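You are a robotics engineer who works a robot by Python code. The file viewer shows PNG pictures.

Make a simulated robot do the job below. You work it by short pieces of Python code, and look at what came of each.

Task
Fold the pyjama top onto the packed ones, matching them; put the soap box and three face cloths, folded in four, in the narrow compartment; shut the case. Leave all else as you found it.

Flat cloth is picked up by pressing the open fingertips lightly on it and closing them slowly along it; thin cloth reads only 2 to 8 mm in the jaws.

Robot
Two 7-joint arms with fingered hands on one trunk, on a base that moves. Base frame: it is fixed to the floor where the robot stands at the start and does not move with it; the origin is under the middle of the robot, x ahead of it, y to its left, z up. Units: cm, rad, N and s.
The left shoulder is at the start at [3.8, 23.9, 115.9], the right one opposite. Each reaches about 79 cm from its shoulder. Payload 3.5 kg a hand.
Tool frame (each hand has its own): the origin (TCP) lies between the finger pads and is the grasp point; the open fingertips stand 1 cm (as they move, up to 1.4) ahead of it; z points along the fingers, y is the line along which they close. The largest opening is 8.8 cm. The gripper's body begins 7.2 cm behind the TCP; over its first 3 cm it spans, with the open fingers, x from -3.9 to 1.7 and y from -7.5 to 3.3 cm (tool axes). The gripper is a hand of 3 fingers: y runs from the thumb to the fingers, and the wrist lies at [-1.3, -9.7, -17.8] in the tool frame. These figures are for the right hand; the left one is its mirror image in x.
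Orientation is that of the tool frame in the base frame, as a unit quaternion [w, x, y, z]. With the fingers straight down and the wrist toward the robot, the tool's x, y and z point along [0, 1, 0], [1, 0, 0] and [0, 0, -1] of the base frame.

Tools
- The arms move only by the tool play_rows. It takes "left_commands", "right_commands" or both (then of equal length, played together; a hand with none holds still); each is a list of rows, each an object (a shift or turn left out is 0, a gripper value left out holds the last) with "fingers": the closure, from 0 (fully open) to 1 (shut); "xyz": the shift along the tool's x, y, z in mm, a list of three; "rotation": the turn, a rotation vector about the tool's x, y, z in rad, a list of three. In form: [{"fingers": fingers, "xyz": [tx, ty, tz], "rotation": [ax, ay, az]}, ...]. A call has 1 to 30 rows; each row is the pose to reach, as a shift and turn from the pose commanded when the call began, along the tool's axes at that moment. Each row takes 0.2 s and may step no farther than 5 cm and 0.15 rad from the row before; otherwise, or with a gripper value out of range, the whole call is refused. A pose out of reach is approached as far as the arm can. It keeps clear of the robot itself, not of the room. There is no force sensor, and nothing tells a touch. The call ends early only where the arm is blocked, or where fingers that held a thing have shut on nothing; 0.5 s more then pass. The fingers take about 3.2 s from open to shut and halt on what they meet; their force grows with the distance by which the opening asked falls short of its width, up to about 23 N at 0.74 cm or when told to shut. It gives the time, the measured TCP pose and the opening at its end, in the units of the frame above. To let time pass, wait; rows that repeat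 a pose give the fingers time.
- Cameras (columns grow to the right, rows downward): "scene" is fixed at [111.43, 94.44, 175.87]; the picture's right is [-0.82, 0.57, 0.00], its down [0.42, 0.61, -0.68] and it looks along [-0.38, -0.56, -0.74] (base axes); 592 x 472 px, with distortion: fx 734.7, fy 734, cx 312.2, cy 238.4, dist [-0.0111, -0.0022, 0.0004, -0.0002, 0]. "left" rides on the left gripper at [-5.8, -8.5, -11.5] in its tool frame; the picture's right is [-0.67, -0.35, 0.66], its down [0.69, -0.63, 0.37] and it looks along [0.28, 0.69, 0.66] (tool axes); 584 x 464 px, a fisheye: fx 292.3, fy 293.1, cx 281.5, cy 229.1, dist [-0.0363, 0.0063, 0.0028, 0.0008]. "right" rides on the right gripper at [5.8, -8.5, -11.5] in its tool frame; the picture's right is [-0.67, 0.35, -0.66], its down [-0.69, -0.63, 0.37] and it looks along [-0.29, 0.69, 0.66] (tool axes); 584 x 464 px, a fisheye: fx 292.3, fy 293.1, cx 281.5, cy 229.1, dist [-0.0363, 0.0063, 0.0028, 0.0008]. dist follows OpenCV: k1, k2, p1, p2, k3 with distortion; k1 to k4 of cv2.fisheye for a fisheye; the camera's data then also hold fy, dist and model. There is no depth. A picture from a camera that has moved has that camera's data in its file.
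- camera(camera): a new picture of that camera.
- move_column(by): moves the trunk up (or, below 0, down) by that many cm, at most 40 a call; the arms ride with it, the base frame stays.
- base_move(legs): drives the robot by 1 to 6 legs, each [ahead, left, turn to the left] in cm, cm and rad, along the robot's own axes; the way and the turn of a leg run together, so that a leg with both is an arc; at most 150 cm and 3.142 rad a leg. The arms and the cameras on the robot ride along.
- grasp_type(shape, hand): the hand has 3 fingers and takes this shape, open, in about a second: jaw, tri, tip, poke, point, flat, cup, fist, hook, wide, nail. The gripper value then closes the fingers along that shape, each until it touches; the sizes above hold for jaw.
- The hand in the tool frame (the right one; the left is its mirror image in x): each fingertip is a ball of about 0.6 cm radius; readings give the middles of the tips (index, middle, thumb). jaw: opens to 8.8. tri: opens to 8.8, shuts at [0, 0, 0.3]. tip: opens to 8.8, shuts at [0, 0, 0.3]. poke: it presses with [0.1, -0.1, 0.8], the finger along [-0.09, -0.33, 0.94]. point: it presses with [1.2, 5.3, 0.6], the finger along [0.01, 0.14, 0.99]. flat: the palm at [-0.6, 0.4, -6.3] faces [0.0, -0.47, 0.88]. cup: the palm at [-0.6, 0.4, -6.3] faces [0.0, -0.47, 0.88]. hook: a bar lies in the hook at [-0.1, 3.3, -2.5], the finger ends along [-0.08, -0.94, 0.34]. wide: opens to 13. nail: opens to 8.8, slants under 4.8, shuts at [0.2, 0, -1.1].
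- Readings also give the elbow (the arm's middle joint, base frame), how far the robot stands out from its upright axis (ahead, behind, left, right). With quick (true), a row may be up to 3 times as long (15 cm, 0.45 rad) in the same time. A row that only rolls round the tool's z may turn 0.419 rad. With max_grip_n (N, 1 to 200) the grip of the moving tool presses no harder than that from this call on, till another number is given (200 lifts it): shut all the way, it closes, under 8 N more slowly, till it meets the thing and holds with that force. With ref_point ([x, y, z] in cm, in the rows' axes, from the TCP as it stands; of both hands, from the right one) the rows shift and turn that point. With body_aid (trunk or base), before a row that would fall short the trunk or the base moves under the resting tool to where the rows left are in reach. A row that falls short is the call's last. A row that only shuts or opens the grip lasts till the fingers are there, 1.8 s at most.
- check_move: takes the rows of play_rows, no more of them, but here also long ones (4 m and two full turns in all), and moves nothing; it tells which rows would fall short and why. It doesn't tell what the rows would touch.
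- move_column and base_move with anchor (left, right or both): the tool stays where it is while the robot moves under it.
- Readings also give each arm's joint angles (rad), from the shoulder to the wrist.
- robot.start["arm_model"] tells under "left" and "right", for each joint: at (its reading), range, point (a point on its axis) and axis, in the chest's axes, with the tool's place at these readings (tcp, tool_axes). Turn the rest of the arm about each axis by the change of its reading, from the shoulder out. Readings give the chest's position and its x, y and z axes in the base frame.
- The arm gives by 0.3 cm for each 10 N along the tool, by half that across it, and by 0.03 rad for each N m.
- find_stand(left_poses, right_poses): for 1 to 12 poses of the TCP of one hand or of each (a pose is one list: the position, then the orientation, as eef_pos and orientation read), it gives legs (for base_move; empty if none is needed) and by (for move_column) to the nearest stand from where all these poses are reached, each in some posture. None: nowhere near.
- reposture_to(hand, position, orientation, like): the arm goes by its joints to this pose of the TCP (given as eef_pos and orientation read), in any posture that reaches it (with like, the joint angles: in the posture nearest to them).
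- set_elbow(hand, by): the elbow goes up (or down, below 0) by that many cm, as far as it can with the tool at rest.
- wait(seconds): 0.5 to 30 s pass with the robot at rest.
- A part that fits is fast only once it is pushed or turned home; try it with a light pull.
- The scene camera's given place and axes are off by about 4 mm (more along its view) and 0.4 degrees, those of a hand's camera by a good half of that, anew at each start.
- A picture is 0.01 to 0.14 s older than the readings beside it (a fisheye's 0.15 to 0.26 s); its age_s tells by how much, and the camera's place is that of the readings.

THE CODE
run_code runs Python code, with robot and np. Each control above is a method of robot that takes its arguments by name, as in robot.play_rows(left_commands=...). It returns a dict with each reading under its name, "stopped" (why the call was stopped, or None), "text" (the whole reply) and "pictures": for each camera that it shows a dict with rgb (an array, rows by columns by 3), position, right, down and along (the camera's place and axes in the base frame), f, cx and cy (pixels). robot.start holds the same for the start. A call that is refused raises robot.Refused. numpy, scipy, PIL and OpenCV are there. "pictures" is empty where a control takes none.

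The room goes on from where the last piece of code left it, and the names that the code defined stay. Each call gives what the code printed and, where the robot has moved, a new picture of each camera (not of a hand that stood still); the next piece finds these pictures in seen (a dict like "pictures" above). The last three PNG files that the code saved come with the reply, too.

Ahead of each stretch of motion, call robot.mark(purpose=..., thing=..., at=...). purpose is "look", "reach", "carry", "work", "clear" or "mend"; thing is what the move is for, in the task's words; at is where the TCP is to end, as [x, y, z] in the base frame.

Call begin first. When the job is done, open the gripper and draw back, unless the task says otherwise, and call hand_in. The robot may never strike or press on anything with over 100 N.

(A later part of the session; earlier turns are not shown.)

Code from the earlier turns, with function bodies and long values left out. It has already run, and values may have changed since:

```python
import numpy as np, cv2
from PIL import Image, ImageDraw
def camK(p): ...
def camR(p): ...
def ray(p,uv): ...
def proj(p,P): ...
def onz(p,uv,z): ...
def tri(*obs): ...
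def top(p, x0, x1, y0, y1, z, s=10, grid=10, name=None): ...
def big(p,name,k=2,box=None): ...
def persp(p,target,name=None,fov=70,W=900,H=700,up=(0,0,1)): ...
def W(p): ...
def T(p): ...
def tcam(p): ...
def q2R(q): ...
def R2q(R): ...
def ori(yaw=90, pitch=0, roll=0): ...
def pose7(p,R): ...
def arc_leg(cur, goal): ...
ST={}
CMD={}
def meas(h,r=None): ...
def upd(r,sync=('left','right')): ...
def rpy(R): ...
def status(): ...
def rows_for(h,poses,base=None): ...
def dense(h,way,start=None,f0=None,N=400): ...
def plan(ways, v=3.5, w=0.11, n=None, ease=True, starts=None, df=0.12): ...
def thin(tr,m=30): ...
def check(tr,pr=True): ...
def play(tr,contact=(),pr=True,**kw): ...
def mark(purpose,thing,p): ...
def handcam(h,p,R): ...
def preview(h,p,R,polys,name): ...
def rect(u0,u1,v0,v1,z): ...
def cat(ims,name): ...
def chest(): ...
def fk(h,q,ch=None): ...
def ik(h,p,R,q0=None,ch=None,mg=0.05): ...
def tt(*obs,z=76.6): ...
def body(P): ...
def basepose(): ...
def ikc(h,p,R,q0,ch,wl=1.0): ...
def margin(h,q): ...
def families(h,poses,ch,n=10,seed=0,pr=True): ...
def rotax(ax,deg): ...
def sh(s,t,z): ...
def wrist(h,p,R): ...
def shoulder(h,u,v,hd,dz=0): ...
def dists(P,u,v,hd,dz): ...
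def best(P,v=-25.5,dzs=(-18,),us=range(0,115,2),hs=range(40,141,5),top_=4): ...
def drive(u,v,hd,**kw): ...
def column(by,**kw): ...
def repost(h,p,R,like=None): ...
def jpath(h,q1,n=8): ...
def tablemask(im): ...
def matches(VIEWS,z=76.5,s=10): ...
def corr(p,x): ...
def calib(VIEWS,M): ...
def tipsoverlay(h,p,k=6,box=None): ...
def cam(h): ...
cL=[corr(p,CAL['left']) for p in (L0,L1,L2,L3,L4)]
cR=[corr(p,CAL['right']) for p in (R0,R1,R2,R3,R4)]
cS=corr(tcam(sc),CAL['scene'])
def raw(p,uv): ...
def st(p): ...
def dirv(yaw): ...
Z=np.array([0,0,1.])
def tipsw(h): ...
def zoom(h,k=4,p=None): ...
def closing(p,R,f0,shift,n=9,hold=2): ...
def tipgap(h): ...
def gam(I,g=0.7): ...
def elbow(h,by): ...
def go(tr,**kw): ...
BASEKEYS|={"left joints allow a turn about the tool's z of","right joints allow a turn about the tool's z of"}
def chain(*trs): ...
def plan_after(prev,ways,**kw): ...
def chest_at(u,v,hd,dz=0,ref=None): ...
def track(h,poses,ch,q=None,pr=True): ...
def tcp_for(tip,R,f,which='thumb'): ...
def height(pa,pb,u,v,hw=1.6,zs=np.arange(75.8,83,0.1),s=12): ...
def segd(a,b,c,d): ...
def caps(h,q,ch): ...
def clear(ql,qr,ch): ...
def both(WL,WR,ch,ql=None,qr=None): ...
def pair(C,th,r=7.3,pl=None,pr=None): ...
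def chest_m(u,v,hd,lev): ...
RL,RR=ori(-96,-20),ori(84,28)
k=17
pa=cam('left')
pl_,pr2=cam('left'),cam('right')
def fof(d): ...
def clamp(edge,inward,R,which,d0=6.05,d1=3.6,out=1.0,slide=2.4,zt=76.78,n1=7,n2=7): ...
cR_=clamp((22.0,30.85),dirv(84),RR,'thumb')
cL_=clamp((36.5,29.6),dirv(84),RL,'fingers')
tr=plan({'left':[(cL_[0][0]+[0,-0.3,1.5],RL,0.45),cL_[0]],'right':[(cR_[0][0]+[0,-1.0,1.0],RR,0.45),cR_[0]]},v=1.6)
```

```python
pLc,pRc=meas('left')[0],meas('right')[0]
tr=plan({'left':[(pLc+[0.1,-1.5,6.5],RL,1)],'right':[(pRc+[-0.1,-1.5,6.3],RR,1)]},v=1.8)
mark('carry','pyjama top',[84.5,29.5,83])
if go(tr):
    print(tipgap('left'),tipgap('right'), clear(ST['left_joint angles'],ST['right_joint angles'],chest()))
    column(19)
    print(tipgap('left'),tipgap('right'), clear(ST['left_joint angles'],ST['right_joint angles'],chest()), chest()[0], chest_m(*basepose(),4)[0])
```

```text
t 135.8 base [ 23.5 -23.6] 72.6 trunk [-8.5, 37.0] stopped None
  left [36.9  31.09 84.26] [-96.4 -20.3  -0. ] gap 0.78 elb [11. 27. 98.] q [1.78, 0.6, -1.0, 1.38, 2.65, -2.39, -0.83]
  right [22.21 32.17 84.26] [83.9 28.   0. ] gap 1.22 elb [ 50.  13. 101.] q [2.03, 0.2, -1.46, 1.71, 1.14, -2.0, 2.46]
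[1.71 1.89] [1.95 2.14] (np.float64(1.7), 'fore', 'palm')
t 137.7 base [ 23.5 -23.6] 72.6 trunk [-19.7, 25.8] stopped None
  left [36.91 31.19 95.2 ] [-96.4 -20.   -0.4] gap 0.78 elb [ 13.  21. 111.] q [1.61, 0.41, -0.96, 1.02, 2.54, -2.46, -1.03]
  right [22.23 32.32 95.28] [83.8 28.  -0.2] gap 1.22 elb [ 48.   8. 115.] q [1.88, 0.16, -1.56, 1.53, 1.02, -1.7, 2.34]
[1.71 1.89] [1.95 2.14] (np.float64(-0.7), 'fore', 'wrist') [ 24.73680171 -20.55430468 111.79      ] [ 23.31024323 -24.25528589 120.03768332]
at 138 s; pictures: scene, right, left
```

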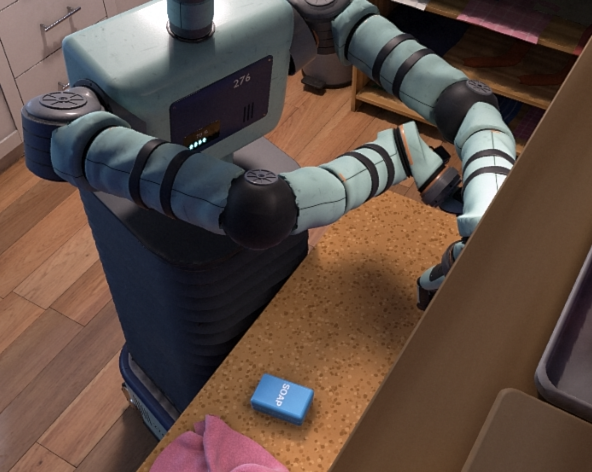

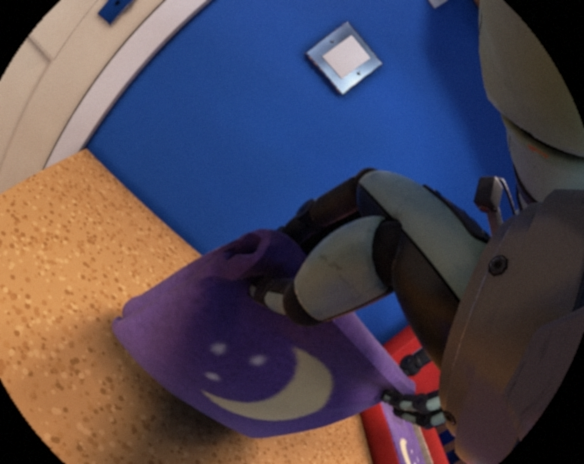

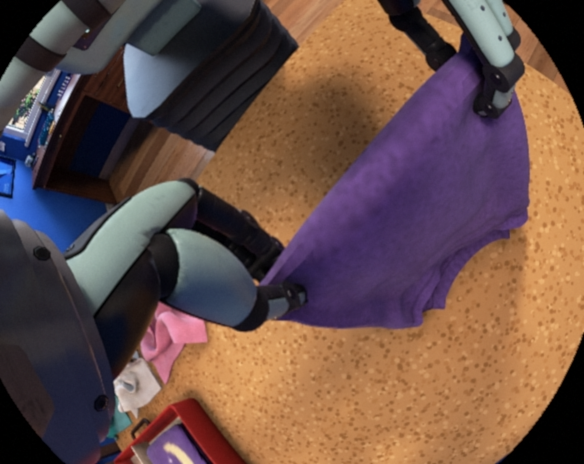

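```python
print({k:v for k,v in ST.items() if k not in BASEKEYS})
pLc,pRc=meas('left')[0],meas('right')[0]; C0=(pLc+pRc)/2; r0=np.linalg.norm(pLc-pRc)/2; print(C0,r0,np.degrees(np.arctan2(*(pLc-pRc)[[1,0]])))
def pair(C,th,r=7.35,pl=0,pr=0):
    e=dirv(-4.4+th)
    return (np.array(C)+r*e,ori(-96+th*186/184.4,pl),1),(np.array(C)-r*e,ori(84+th*186/184.4,pr),1)
seq=[pair([29.5,30.5,98.5],12,pl=-20,pr=28),pair([29.3,29,100.5],35,pl=-17,pr=23),pair([29,28,101],65,pl=-10,pr=12),pair([29,27,101],95,pl=0,pr=-3),pair([29.3,27,101],125,pl=12,pr=-20),pair([30,28,101],150,pl=22,pr=-33),pair([30,29,101],160,pl=25,pr=-38)]
a,b=both([s[0] for s in seq],[s[1] for s in seq],chest())
tr=plan({'left':[s[0] for s in seq],'right':[s[1] for s in seq]},v=2.5,w=0.11); print(len(tr['left']),[round(float(np.linalg.norm(x[0]-y[0])),1) for x,y in zip(tr['left'],tr['right'])]); check(tr)
```

```text
{'cut short': 'leg 1', 'stopped in row 4 (right hand)': 'the held thing left the tool; the commanded pose is now the measured one', 'right hand out of reach, approached as far as the arm can': 'row 1', 'left hand out of reach, approached as far as the arm can': 'row 1 (row 1: the arm would meet the other arm; short by 7.8 cm and 0.0 rad)'}
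[29.57255687 31.75389708 95.24      ] 7.364353332099164 -4.425575239126121
  left [1.73, 0.48, -1.1, 1.01, 2.61, -2.26, -0.98] err 0.0 mg 0.25 elb [13.0, 21.0, 114.0] wr [38.0, 35.0, 119.0]
  left [1.7, 0.52, -0.98, 0.98, 2.57, -2.23, -0.65] err 0.0 mg 0.30 elb [11.0, 22.0, 114.0] wr [35.0, 37.0, 120.0]
  left [1.54, 0.65, -0.78, 1.13, 2.39, -2.06, -0.28] err 0.0 mg 0.47 elb [6.0, 22.0, 111.0] wr [28.0, 39.0, 120.0]
  left [1.29, 0.84, -0.58, 1.52, 2.12, -1.74, 0.1] err 0.0 mg 0.75 elb [-3.0, 21.0, 107.0] wr [19.0, 36.0, 119.0]
  left [1.01, 1.03, -0.44, 1.96, 1.65, -1.41, 0.62] err 0.0 mg 0.55 elb [-10.0, 17.0, 104.0] wr [14.0, 28.0, 116.0]
  left [0.88, 1.02, -0.41, 2.26, 1.15, -1.58, 1.28] err 0.0 mg 0.25 elb [-12.0, 16.0, 101.0] wr [14.0, 20.0, 114.0]
  left [0.87, 0.95, -0.44, 2.33, 1.04, -1.8, 1.52] err 0.0 mg 0.19 elb [-10.0, 16.0, 100.0] wr [15.0, 18.0, 113.0]
  right [1.65, 0.26, -1.28, 1.74, 0.85, -1.7, 1.99] err 0.0 mg 0.66 elb [54.0, 8.0, 109.0] wr [25.0, 13.0, 110.0]
  right [1.6, 0.47, -1.17, 1.93, 0.97, -1.31, 1.5] err 0.0 mg 0.58 elb [60.0, 6.0, 110.0] wr [32.0, 12.0, 113.0]
  right [1.59, 0.6, -1.07, 1.85, 1.64, -1.07, 0.57] err 0.0 mg 0.66 elb [63.0, 5.0, 111.0] wr [37.0, 16.0, 116.0]
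  right [1.58, 0.49, -0.92, 1.61, 2.22, -1.63, 0.03] err 0.0 mg 0.64 elb [61.0, 6.0, 110.0] wr [38.0, 21.0, 119.0]
  right [1.74, 0.44, -1.04, 1.44, 2.49, -2.03, -0.32] err 0.0 mg 0.37 elb [58.0, 7.0, 114.0] wr [35.0, 23.0, 121.0]
  right [1.86, 0.47, -1.21, 1.42, 2.46, -2.05, -0.79] err 0.0 mg 0.40 elb [57.0, 7.0, 118.0] wr [34.0, 23.0, 121.0]
  right [1.89, 0.48, -1.27, 1.42, 2.38, -1.99, -1.01] err 0.0 mg 0.48 elb [57.0, 7.0, 119.0] wr [34.0, 23.0, 121.0]
  clear [(np.float64(2.4), 'fore', 'wrist'), (np.float64(3.0), 'fore', 'palm'), (np.float64(7.2), 'fore', 'fing'), (np.float64(7.2), 'cam', 'palm'), (np.float64(6.9), 'cam', 'palm'), (np.float64(6.7), 'cam', 'palm'), (np.float64(6.6), 'cam', 'palm')]
30 [14.7, 14.7, 14.7, 14.7, 14.7, 14.7, 14.7, 14.7, 14.8, 14.8, 14.8, 14.7, 14.6, 14.5, 14.6, 14.6, 14.7, 14.7, 14.6, 14.6, 14.6, 14.6, 14.7, 14.7, 14.7, 14.7, 14.7, 14.7, 14.7, 14.7]
check: every row is in reach | left fingertips at the last pose, as now bent (base frame): [[50.4, 52.7, 101.3], [49.1, 52.6, 101.3], [50.1, 51.2, 100.7]] | right fingertips at the last pose, as now bent (base frame): [[65.1, 51.1, 100.3], [63.8, 51.1, 100.3], [64.7, 52.4, 101.5]]
at 138 s; pictures: scene
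```

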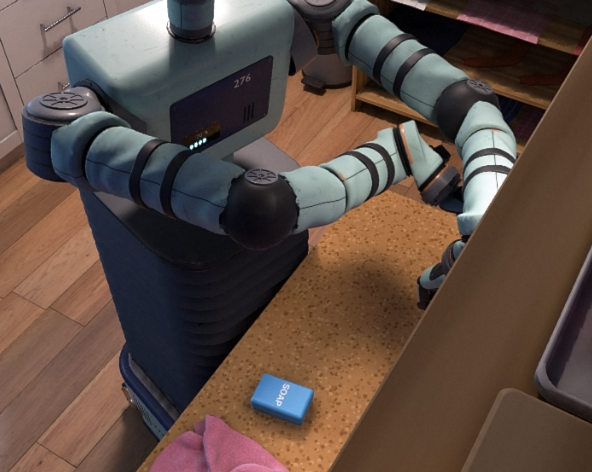

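```python
def upd(r,sync=('left','right')):
    ST.clear()
    for k,v in r.items():
        if k!='pictures': ST[k]=v
    for h in sync: CMD[h]=meas(h)
seq=[pair([29.5,30.5,98.5],12,pl=-20,pr=28),pair([29.3,29,100.8],35,pl=-17,pr=23),pair([29,28,102],65,pl=-10,pr=12),pair([29,27,103.5],95,pl=0,pr=-8),pair([29.3,28,105.3],125,pl=14,pr=-30),pair([30,30,106.5],148,pl=25,pr=-44),pair([30.5,31,107],160,pl=30,pr=-50)]
tr=plan({'left':[s[0] for s in seq],'right':[s[1] for s in seq]},v=2.5,w=0.13); print(len(tr['left']))
go(tr)
print(tipgap('left'),tipgap('right'))
```

```text
27
t 144.8 base [ 23.5 -23.6] 72.6 trunk [-19.7, 25.8] stopped None
  left [ 23.83  33.9  107.16] [65.7 29.9 -0.1] gap 0.74 elb [-13.  17. 113.] q [1.28, 1.26, -0.79, 2.29, 1.08, -1.56, 1.72]
  right [ 37.27  27.75 107.13] [-114.7  -49.8   -0.2] gap 1.0 elb [ 57.   5. 125.] q [2.09, 0.54, -1.38, 1.45, 2.34, -1.89, -1.05]
[1.7  1.84] [1.73 1.94]
at 145 s; pictures: scene, right, left
```

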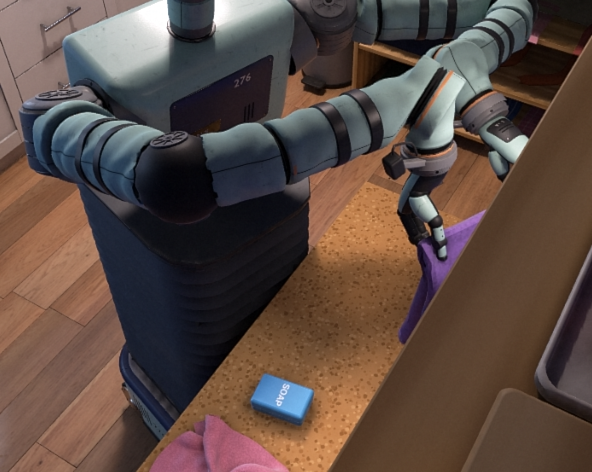

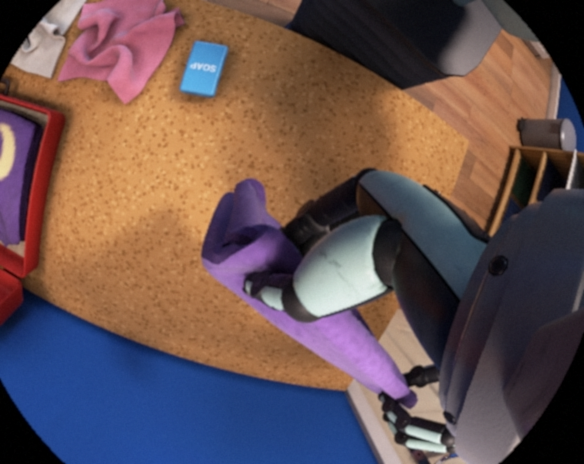

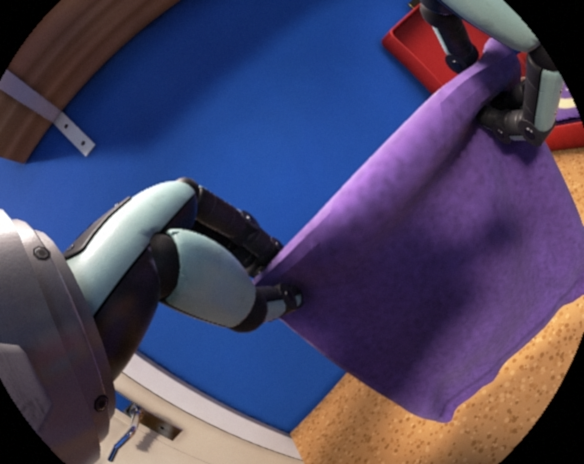

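```python
drive(83,-24.8,97)
print(tipgap('left'),tipgap('right'))
pl_,pr2,ps=cam('left'),cam('right'),cam('scene')
def topv(p,c,nrm_yaw,s=14,w=32,z0=78,z1=112):
    # view of a vertical plane through c
    e=dirv(nrm_yaw-90); Wd=int(w*s); H=int((z1-z0)*s)
    A,Zz=np.meshgrid(-w/2+(np.arange(Wd)+.5)/s,z1-(np.arange(H)+.5)/s)
    P=np.array([c[0],c[1],0])+A.reshape(-1,1)*e+Zz.reshape(-1,1)*Z
    uv=proj(p,P).astype(np.float32); I=Image.fromarray(cv2.remap(p['rgb'],uv[:,0].reshape(H,Wd),uv[:,1].reshape(H,Wd),cv2.INTER_CUBIC)); d=ImageDraw.Draw(I,'RGBA')
    for z in np.arange(np.ceil(z0/2)*2,z1,2): d.line([(0,(z1-z)*s),(Wd,(z1-z)*s)],fill=(255,255,255,60)); d.text((2,(z1-z)*s),'%g'%z,fill=(255,255,0))
    for a in np.arange(-w//2,w/2,2): d.line([((a+w/2)*s,0),((a+w/2)*s,H)],fill=(255,255,255,60)); d.text(((a+w/2)*s,2),'%g'%a,fill=(255,255,0))
    return I
pLc,pRc=meas('left')[0],meas('right')[0]; C0=(pLc+pRc)/2; ang=np.degrees(np.arctan2(*(pRc-pLc)[[1,0]])); print(C0,ang)
gam(topv(pl_,C0+0.8*dirv(ang+90),ang+90,s=18)).save('a.png')
```

```text
t 149.1 base [ 81.6 -25.1] 95.6 trunk [-19.7, 25.8] stopped None
  left [ 59.14  27.39 107.17] [88.5 29.9 -0.1] gap 0.74 elb [ 32.  -2. 113.] q [1.28, 1.26, -0.79, 2.3, 1.08, -1.56, 1.72]
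  right [ 73.93  26.99 107.16] [-91.8 -49.8  -0.3] gap 1.0 elb [101.  13. 125.] q [2.09, 0.54, -1.38, 1.45, 2.34, -1.89, -1.05]
[1.7  1.84] [1.69 2.  ]
[ 66.53613038  27.18778731 107.165     ] -1.5504676890479192
at 149 s; pictures: scene, right, left, a.png
```

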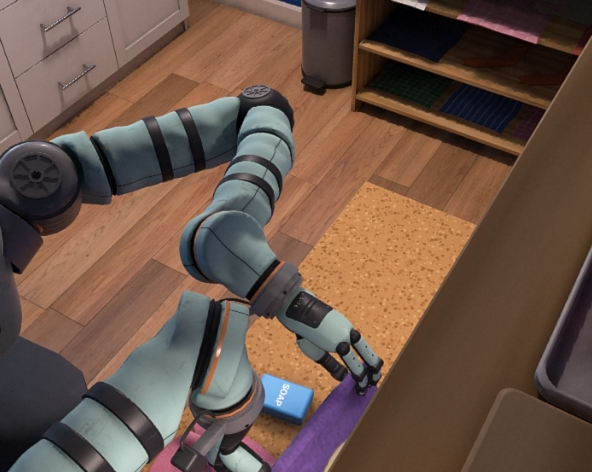

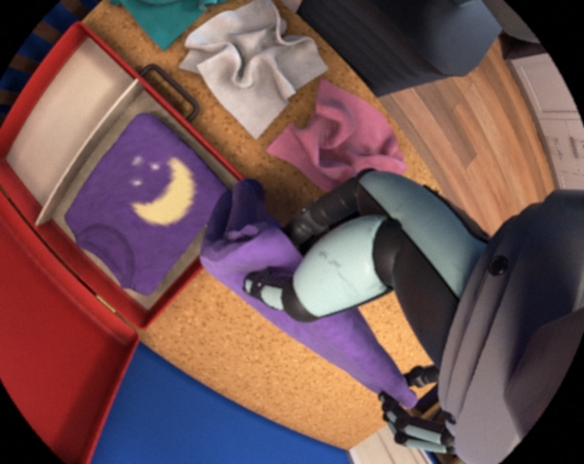

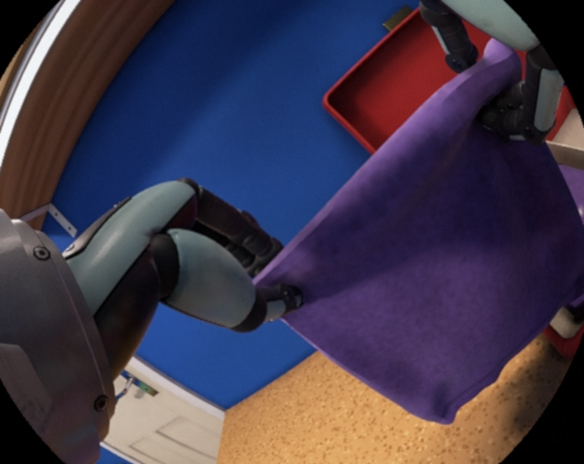

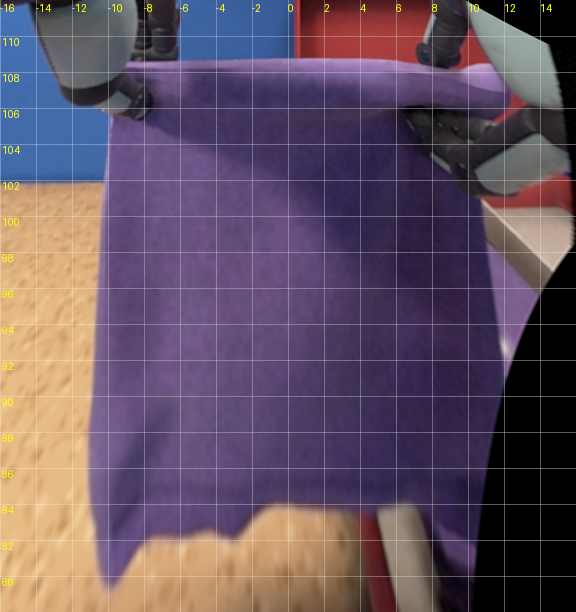

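```python
print(onz(pr2,[(250,183),(222,196),(203,255)],85.5).round(1), onz(pl_,[(447,421),(500,375)],85.5).round(1))
def pair2(u,v,z,pl,pr,r=7.35,f=1):
    return ([u-r,v,z],ori(90,pl),f),([u+r,v,z],ori(270,pr),f)
seq=[pair2(78,33,107.5,33,-52),pair2(84.2,43,107,40,-57),pair2(84.2,48,105,43,-60)]
tr=plan({'left':[s[0] for s in seq],'right':[s[1] for s in seq]},v=2.3)
go(tr)
print(tipgap('left'),tipgap('right'))
pl_,pr2=cam('left'),cam('right')
cat([gam(top(pl_,66,104,20,62,79.7,s=15,grid=2)),gam(top(pr2,66,104,20,62,79.7,s=15,grid=2))],'a.png')
```

```text
[[75.6 24.8 85.5]
 [77.  28.4 85.5]
 [73.7 35.6 85.5]] [[57.9 26.1 85.5]
 [64.4 26.7 85.5]]
t 153.2 base [ 81.6 -25.1] 95.6 trunk [-19.7, 25.8] stopped None
  left [ 76.69  48.06 105.01] [90.1 42.9  0. ] gap 0.74 elb [ 53.  11. 110.] q [1.59, 0.47, -1.14, 1.28, 0.45, -1.23, 1.72]
  right [ 91.38  48.03 105.1 ] [-89.9 -60.    0.3] gap 1.0 elb [108.  15. 118.] q [1.79, 0.71, -1.21, 1.02, 1.89, -1.75, -1.82]
[1.7  1.84] [1.69 2.  ]
at 153 s; pictures: scene, right, left, a.png
```

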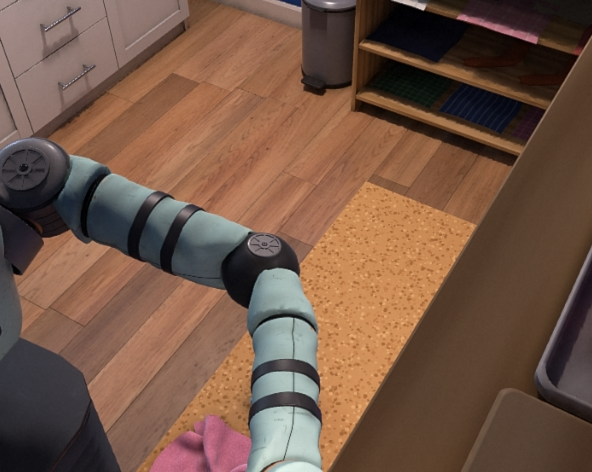

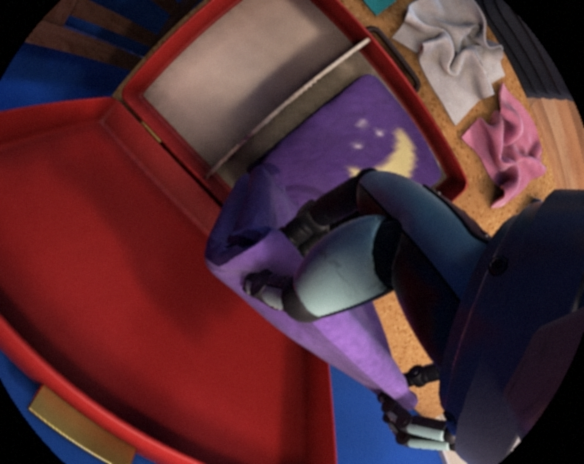

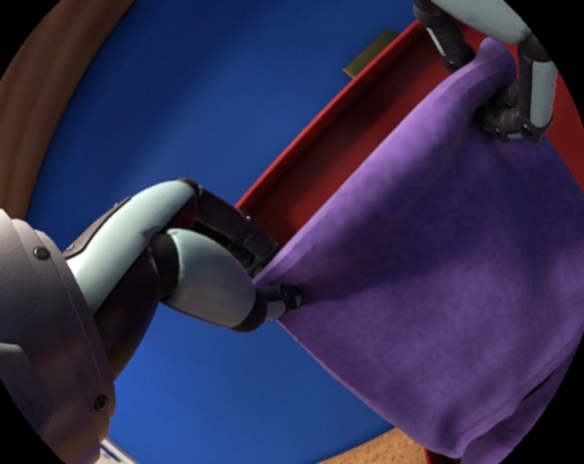

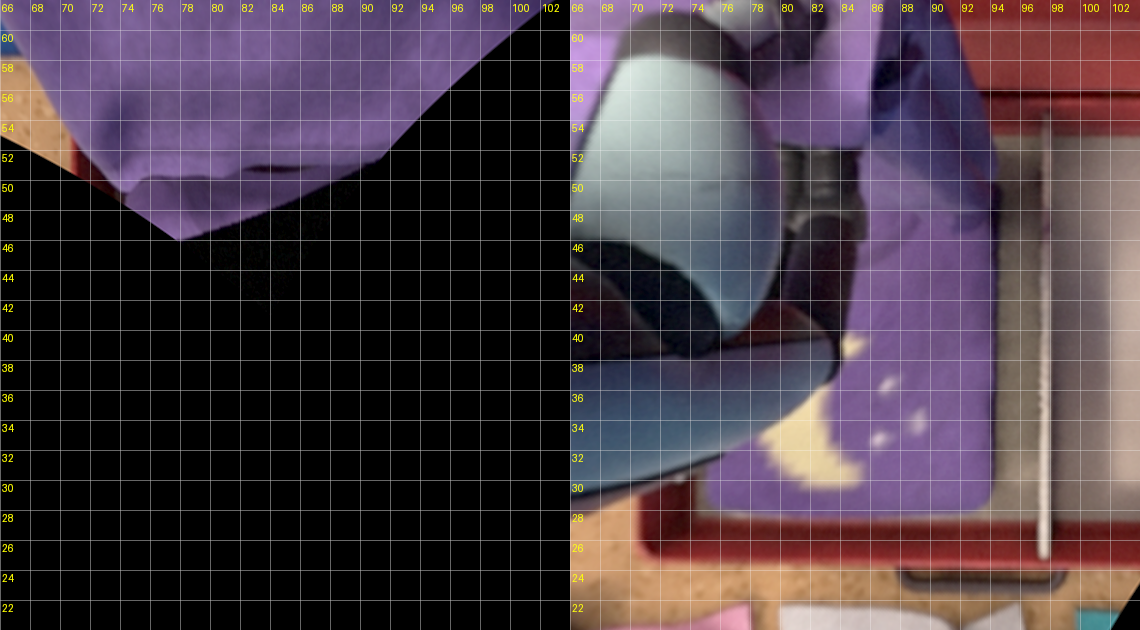

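```python
seq=[pair2(84.2,49,102.6,45,-62),pair2(84.2,51.0,102.2,48,-66),pair2(84.2,50.3,100.4,48,-66),pair2(84.2,47.0,99.0,45,-62),pair2(84.2,42,95.8,40,-54),pair2(84.2,37,91.3,35,-45),pair2(84.2,33,86.8,30,-36),pair2(84.2,30.6,84.0,27,-30)]
tr=plan({'left':[s[0] for s in seq],'right':[s[1] for s in seq]},v=1.5); print(len(tr['left']))
go(tr)
print(tipgap('left'),tipgap('right'))
pl_,pr2=cam('left'),cam('right')
cat([gam(top(pl_,66,104,20,62,81.8,s=15,grid=2)),gam(top(pr2,66,104,20,62,81.8,s=15,grid=2))],'a.png')
```

```text
24
t 159.4 base [ 81.6 -25.1] 95.6 trunk [-19.7, 25.8] stopped None
  left [76.84 30.56 83.96] [89.9 27.   0.1] gap 0.7 elb [48.  5. 97.] q [1.12, 0.5, -1.21, 1.8, 0.43, -1.67, 1.96]
  right [91.41 30.58 83.88] [-90.  -30.   -0.4] gap 0.93 elb [114.  14. 110.] q [1.49, 0.82, -1.36, 1.49, 2.15, -1.73, -1.54]
[1.7  1.84] [1.55 1.99]
at 159 s; pictures: scene, right, left, a.png
```

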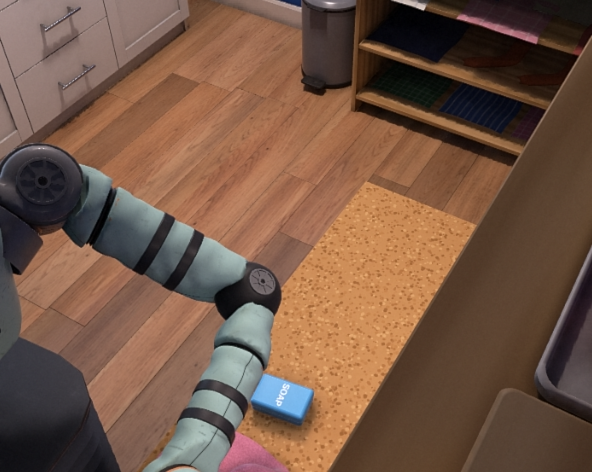

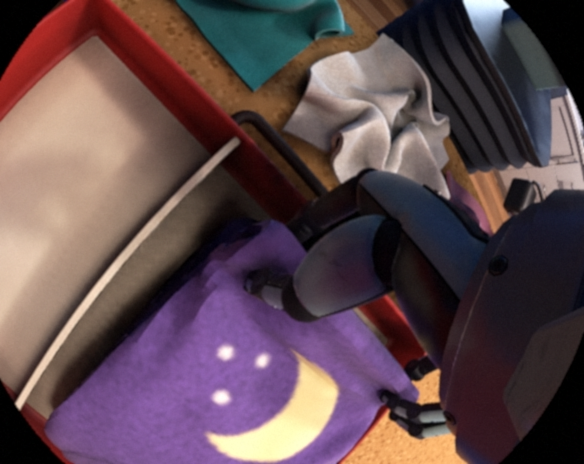

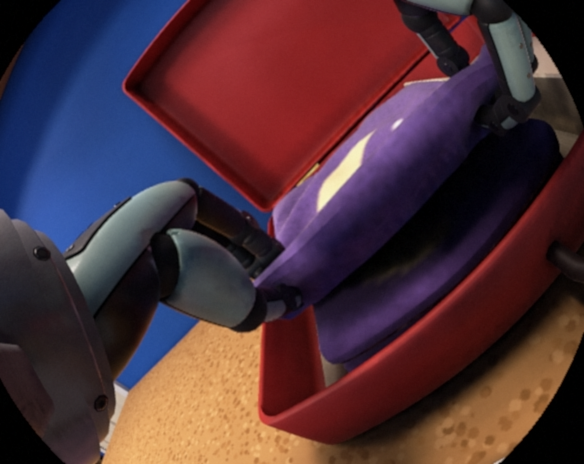

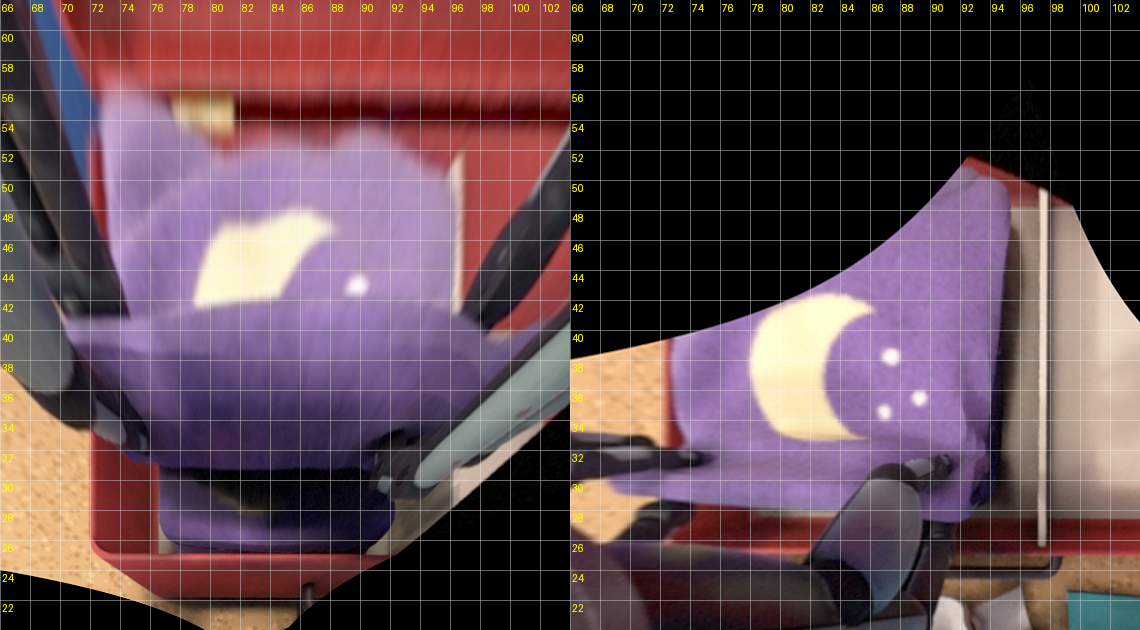

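```python
seq=[pair2(84.2,29.2,83.0,22,-23)]
tr=plan({'left':[s[0] for s in seq],'right':[s[1] for s in seq]},v=0.8)
mark('carry','pyjama top',[76.9,29.2,83])
go(tr)
seq=[pair2(84.2,29.0,83.3,22,-23,f=0.68),pair2(84.2,26.0,85.0,22,-23,f=0.66),pair2(84.2,25,89,20,-23,r=8,f=0.62),pair2(84.2,30,97,10,-28,r=10,f=0.55)]
tr=plan({'left':[s[0] for s in seq],'right':[s[1] for s in seq]},v=2.0,df=0.08)
mark('clear','pyjama top',[74.2,30,97])
go(tr)
pl_,pr2=cam('left'),cam('right')
cat([gam(top(pl_,66,104,20,62,81.8,s=15,grid=2)),gam(top(pr2,66,104,20,62,81.8,s=15,grid=2))],'a.png')
```

```text
t 160.7 base [ 81.6 -25.1] 95.6 trunk [-19.7, 25.8] stopped None
  left [76.86 29.23 82.98] [90.  22.  -0.3] gap 0.7 elb [48.  5. 96.] q [1.11, 0.5, -1.19, 1.82, 0.53, -1.7, 1.95]
  right [91.52 29.25 83.09] [-90.1 -23.1   0.4] gap 0.93 elb [113.  14. 110.] q [1.49, 0.78, -1.38, 1.42, 2.28, -1.8, -1.56]
t 164.2 base [ 81.6 -25.1] 95.6 trunk [-19.7, 25.8] stopped None
  left [74.27 29.98 97.04] [90.1 10.1  0.3] gap 3.89 elb [ 48.   8. 102.] q [1.27, 0.52, -0.79, 1.88, 1.19, -2.1, 1.8]
  right [94.33 29.93 97.  ] [-89.9 -27.9  -0.2] gap 3.89 elb [116.  13. 118.] q [1.72, 0.99, -1.35, 1.56, 2.52, -1.98, -1.45]
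at 164 s; pictures: scene, right, left, a.png
```

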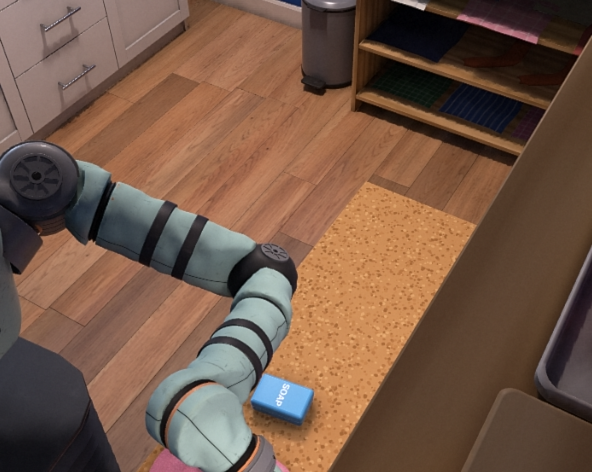

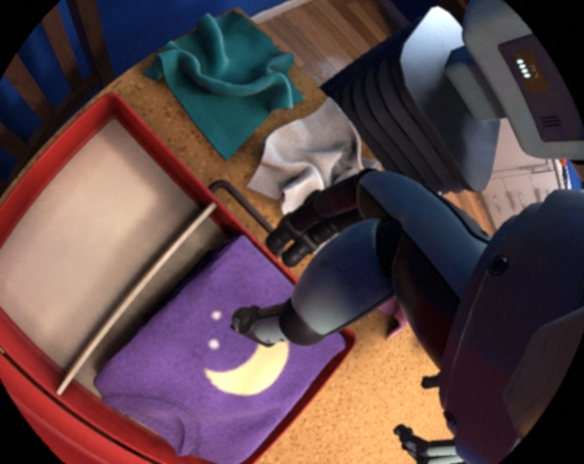

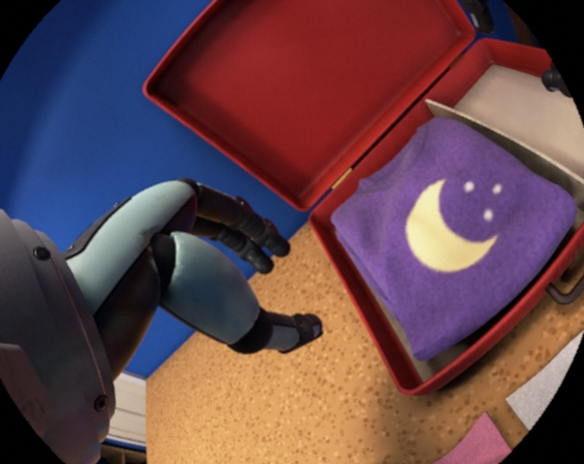

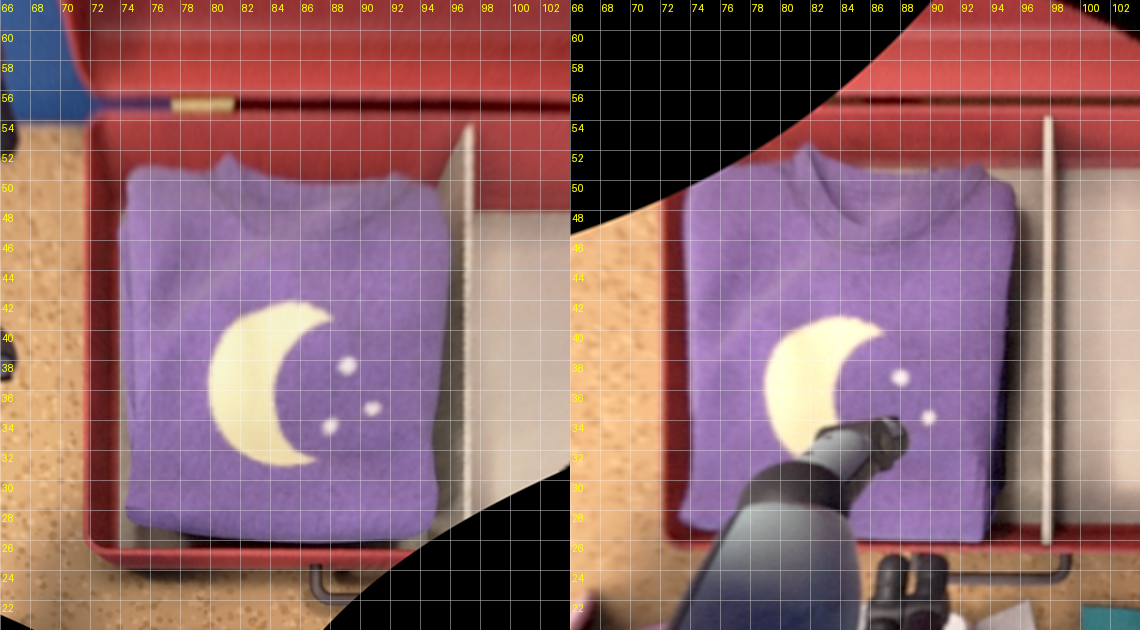

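```python
for a,b in (((89.1,37.7),(88,36.9)),((90.8,34.8),(89.9,34.2)),((81.2,51.7),(81.8,52.5))): print(tt((pl_,a),(pr2,b),z=81.8))
for v in (29,33,38,43,48): print(v,[height(pl_,pr2,u,v,zs=np.arange(79.5,85,0.1)) for u in (77,81,88,92)])
q=persp(pl_,[85,39,81],None,fov=62,W=800,H=700); gam(Image.fromarray(q['rgb'])).save('a.png')
ps=cam('scene'); big(ps,'b.png',8,(235,360,335,440))
gam(top(pr2,92,122,-3,58,76.5,s=14,grid=2)).save('c.png')
```

```text
(array([88.59, 36.66, 83.25]), [0.02, 0.02])
(array([90.31, 34.11, 82.97]), [0.02, 0.02])
(array([81.19, 53.2 , 80.7 ]), [0.07, 0.07])
29 [(84.2, 0.22), (83.0, 0.44), (84.7, 0.28), (83.8, 0.75)]
33 [(83.0, 0.65), (83.0, 0.91), (83.0, 0.21), (83.1, 0.91)]
38 [(83.4, 0.71), (83.5, 0.99), (83.4, 0.98), (83.5, 0.8)]
43 [(83.0, 0.75), (82.4, 0.58), (83.4, 0.9), (83.4, 0.79)]
48 [(82.8, 0.71), (81.7, 0.68), (83.3, 0.59), (81.4, 0.6)]
at 164 s; pictures: a.png, b.png, c.png
```

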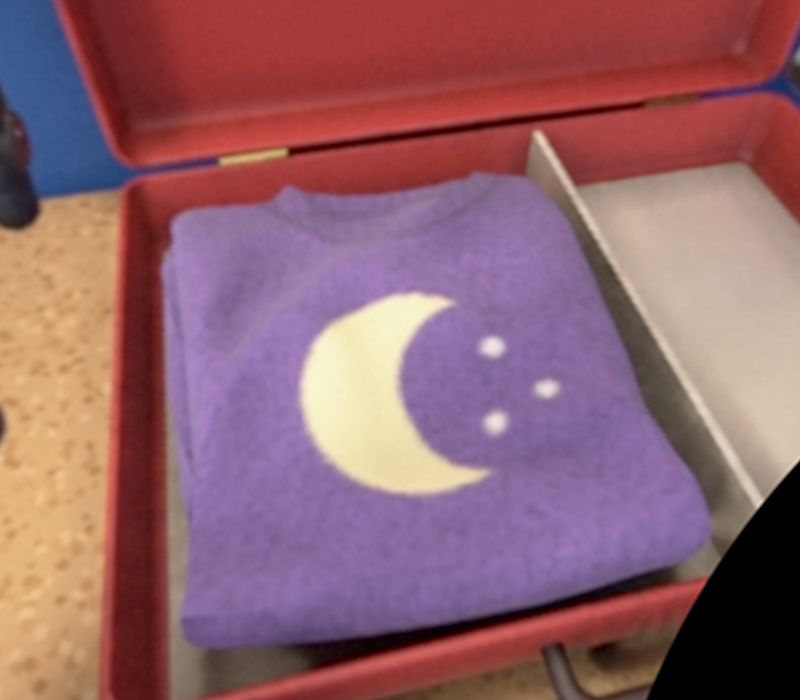

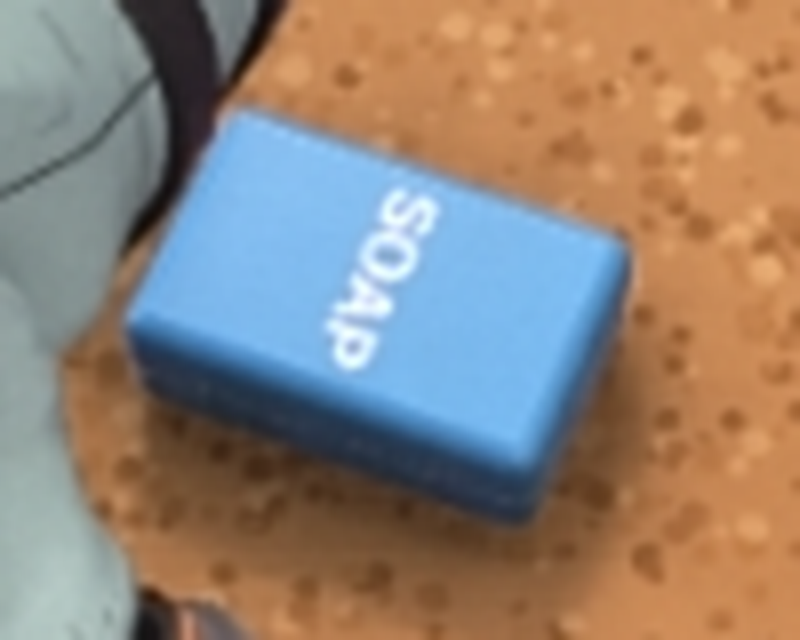

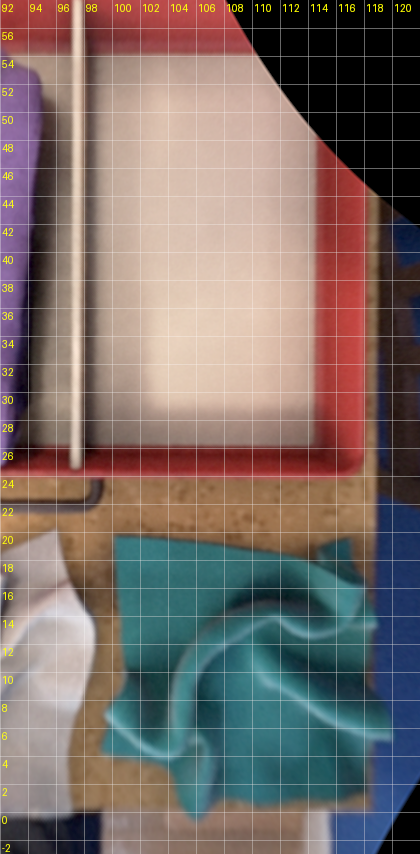

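```python
cat([gam(top(p,42,60,3,21,79.3,s=22,grid=2)) for p in (cS,cL[0],cR[1])],'a.png')
mark('reach','soap box',[50.7,11.9,78.2])
drive(70,-23,99)
pl_,pr2=cam('left'),cam('right')
cat([gam(top(pl_,42,100,-2,26,76.5,s=16,grid=2))],'b.png'); cat([gam(top(pr2,52,122,-2,26,76.5,s=16,grid=2))],'c.png')
```

```text
t 165.8 base [ 69.9 -23. ] 98.8 trunk [-19.7, 25.7] stopped None
  left [58.98 31.65 97.02] [93.6 10.   0.2] gap 3.89 elb [ 35.   8. 102.] q [1.27, 0.52, -0.79, 1.88, 1.19, -2.1, 1.8]
  right [79.   32.83 96.98] [-86.3 -27.9  -0.1] gap 3.89 elb [102.  17. 118.] q [1.72, 0.99, -1.35, 1.56, 2.52, -1.98, -1.45]
at 166 s; pictures: scene, right, left, a.png, b.png, c.png
```

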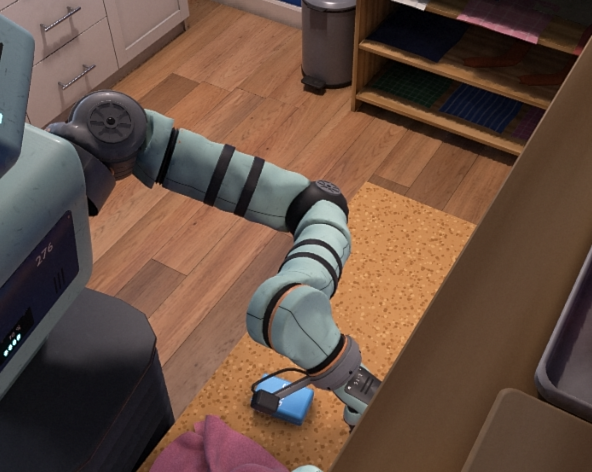

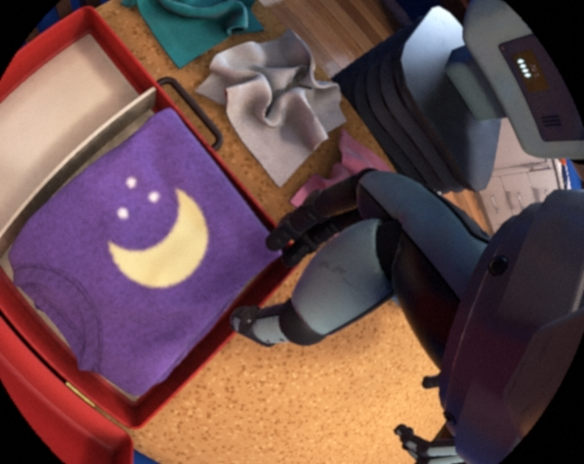

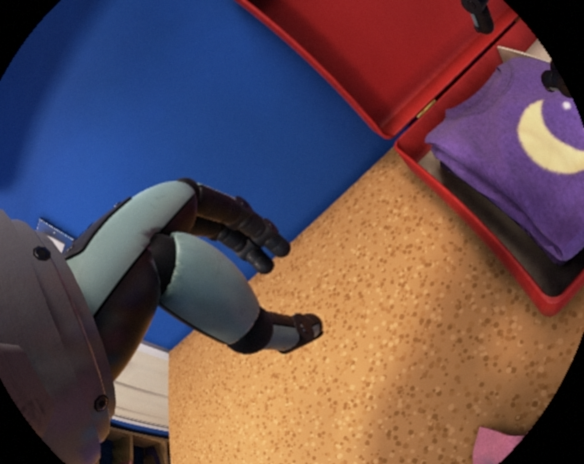

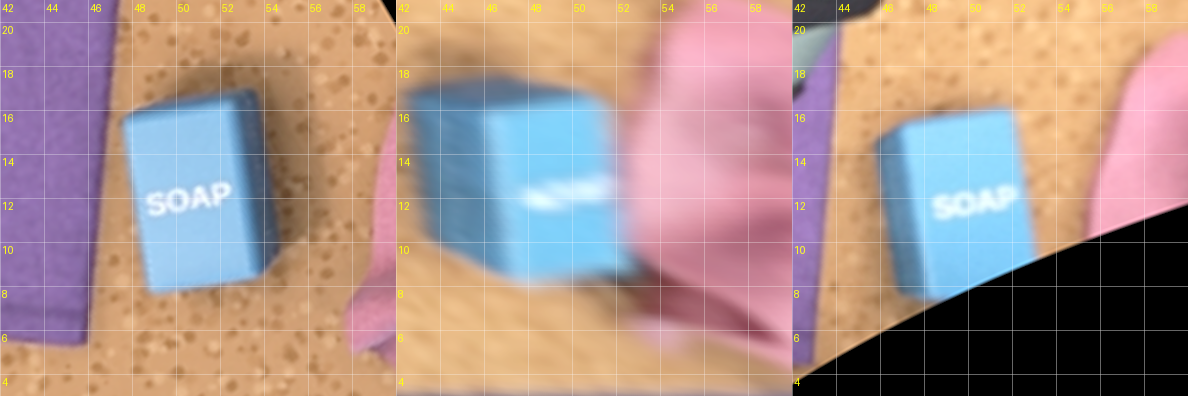

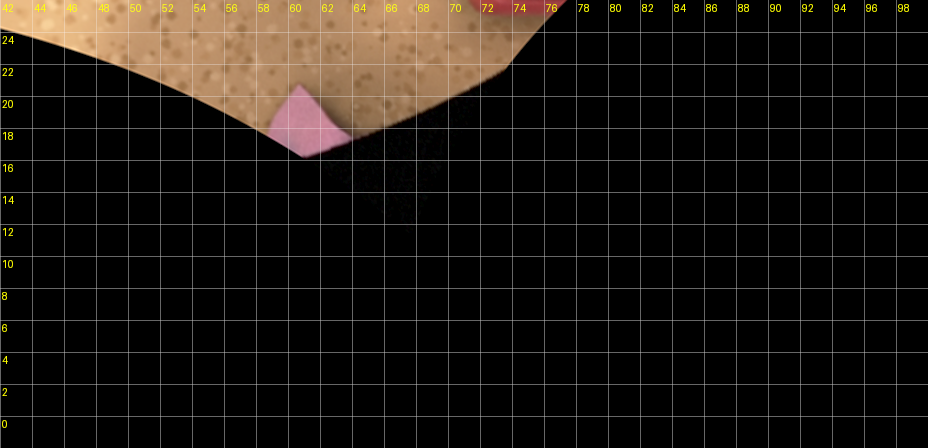

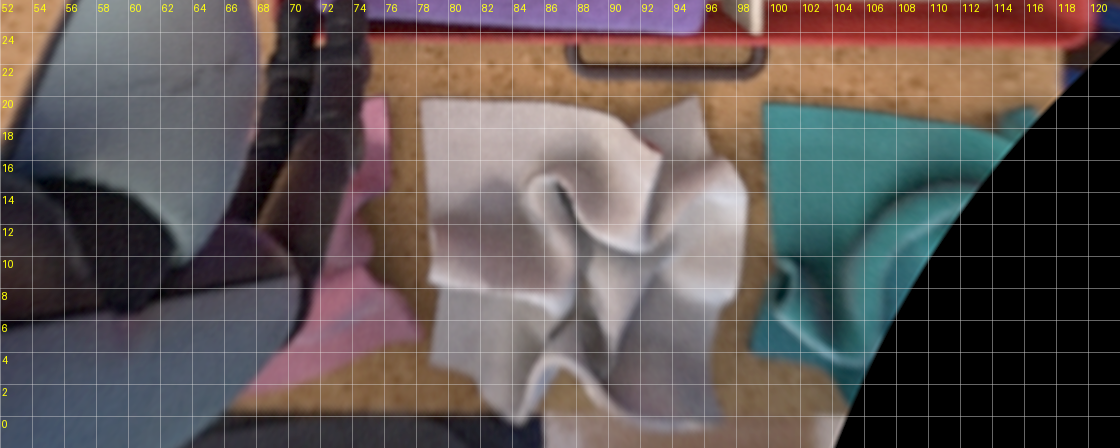

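```python
RS=ori(187,8); pS=np.array([50.45,12.0,0])
tr=plan({'left':[([46,32,95],ori(80,5),0.5),([37,32,91],ori(65,0),0.5)],'right':[([63,21,93],ori(222,-8),0.3),(pS+[0.3,0,83.5],RS,0.12)]},v=3.8,w=0.13)
go(tr)
pl_,pr2=cam('left'),cam('right')
cat([gam(top(pr2,42,60,3,21,79.1,s=26,grid=2)),gam(top(pl_,42,82,-2,26,76.5,s=17,grid=2))],'a.png'); print(tipsw('right'))
```

```text
t 169.9 base [ 70. -23.] 98.7 trunk [-19.7, 25.7] stopped None
  left [37.06 31.98 91.08] [64.8  0.1  0. ] gap 4.29 elb [ 22.  -2. 101.] q [0.93, 0.95, -0.46, 1.64, 1.59, -1.48, 0.45]
  right [50.87 12.05 83.38] [-1.732e+02  8.000e+00  1.000e-01] gap 7.7 elb [ 89.  19. 110.] q [1.62, 0.5, -1.62, 1.83, 1.29, -0.55, 0.48]
[[46.53, 11.04, 83.57], [46.35, 12.5, 83.56], [55.27, 12.56, 82.55]]
at 170 s; pictures: scene, right, left, a.png
```

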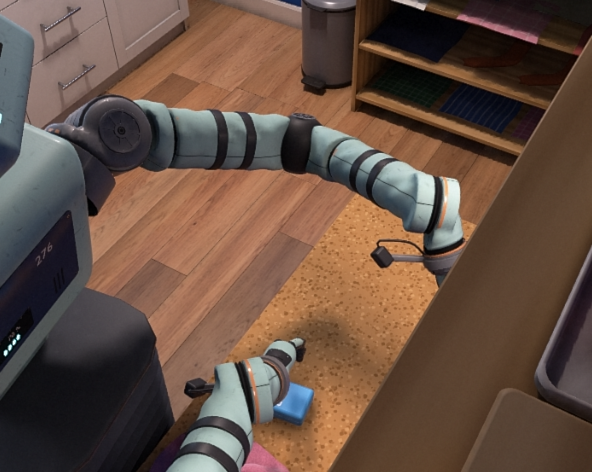

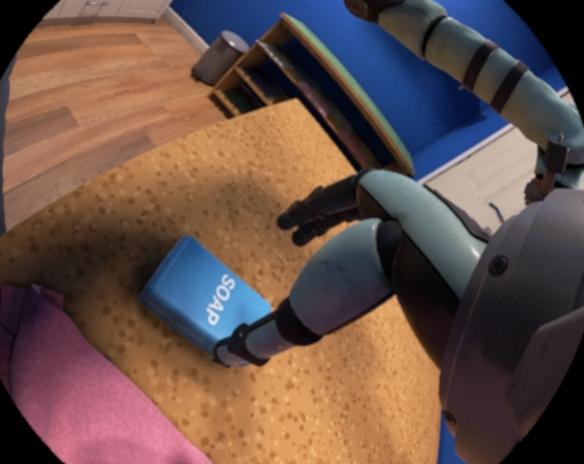

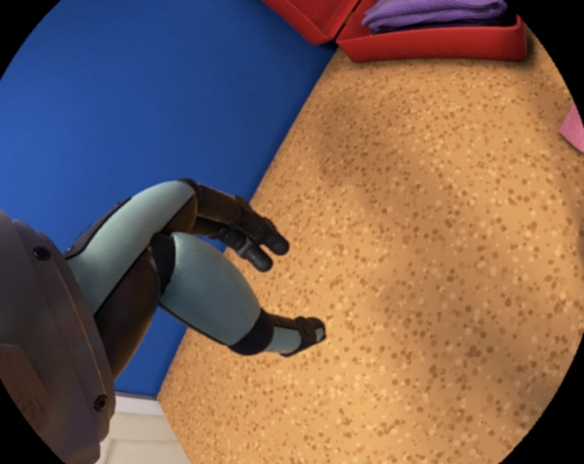

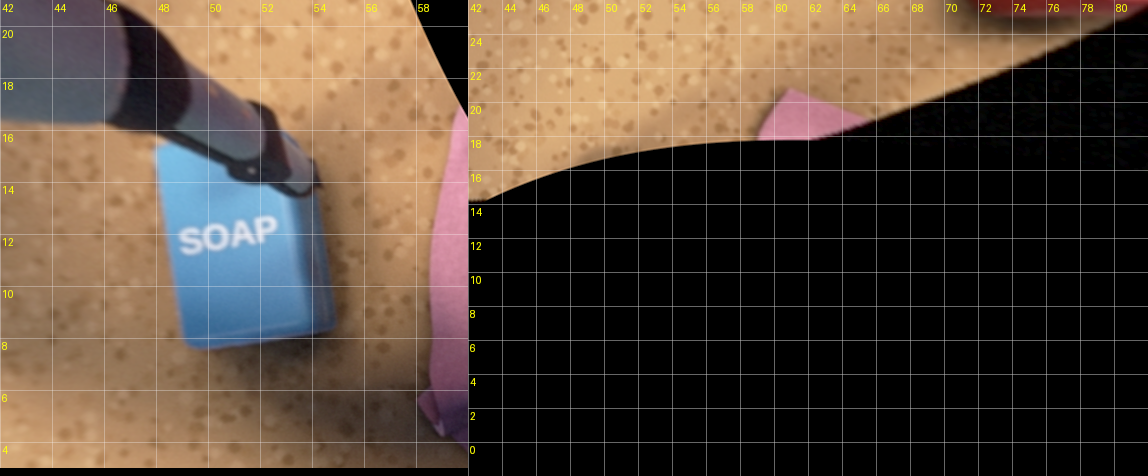

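```python
RS=ori(187.5,6); pS=np.array([50.75,11.95,0])
tr=plan({'right':[(pS+77.75*Z,RS,0.14)]},v=2.0)
tr['right']+=[(pS+77.75*Z,RS,f) for f in (0.2,0.26,0.32,0.38,0.44,0.5,0.56,0.6,0.6)]
go(tr,contact=('right',),max_grip_n=12)
print(tipsw('right'))
mark('carry','soap box',[106,48.5,78.2])
go(plan({'right':[(pS+[2,2,87],ori(183,6),0.6)]},v=3))
print(tipsw('right'))
```

```text
t 174.4 base [ 70. -23.] 98.7 trunk [-19.7, 25.7] stopped None
  left [37.06 31.98 91.08] [64.8  0.1  0. ] gap 4.29 elb [ 22.  -2. 101.] q [0.93, 0.95, -0.46, 1.64, 1.59, -1.48, 0.45]
  right [50.8 12.  77.8] [-1.726e+02  6.200e+00 -1.000e-01] gap 5.0 elb [ 88.  18. 106.] q [1.53, 0.42, -1.67, 1.71, 1.23, -0.51, 0.42]
[[47.8, 11.08, 77.85], [47.49, 12.49, 77.82], [53.75, 12.35, 77.18]]
t 176.0 base [ 70. -23.] 98.7 trunk [-19.7, 25.7] stopped None
  left [37.07 31.99 91.07] [64.8  0.1  0. ] gap 4.29 elb [ 22.  -2. 101.] q [0.93, 0.95, -0.46, 1.64, 1.59, -1.48, 0.45]
  right [52.77 13.95 87.08] [-176.7    6.1   -0.2] gap 5.0 elb [ 91.  19. 113.] q [1.7, 0.59, -1.6, 1.9, 1.38, -0.61, 0.53]
[[49.72, 13.24, 87.13], [49.51, 14.67, 87.1], [55.8, 14.16, 86.44]]
at 176 s; pictures: scene, right
```

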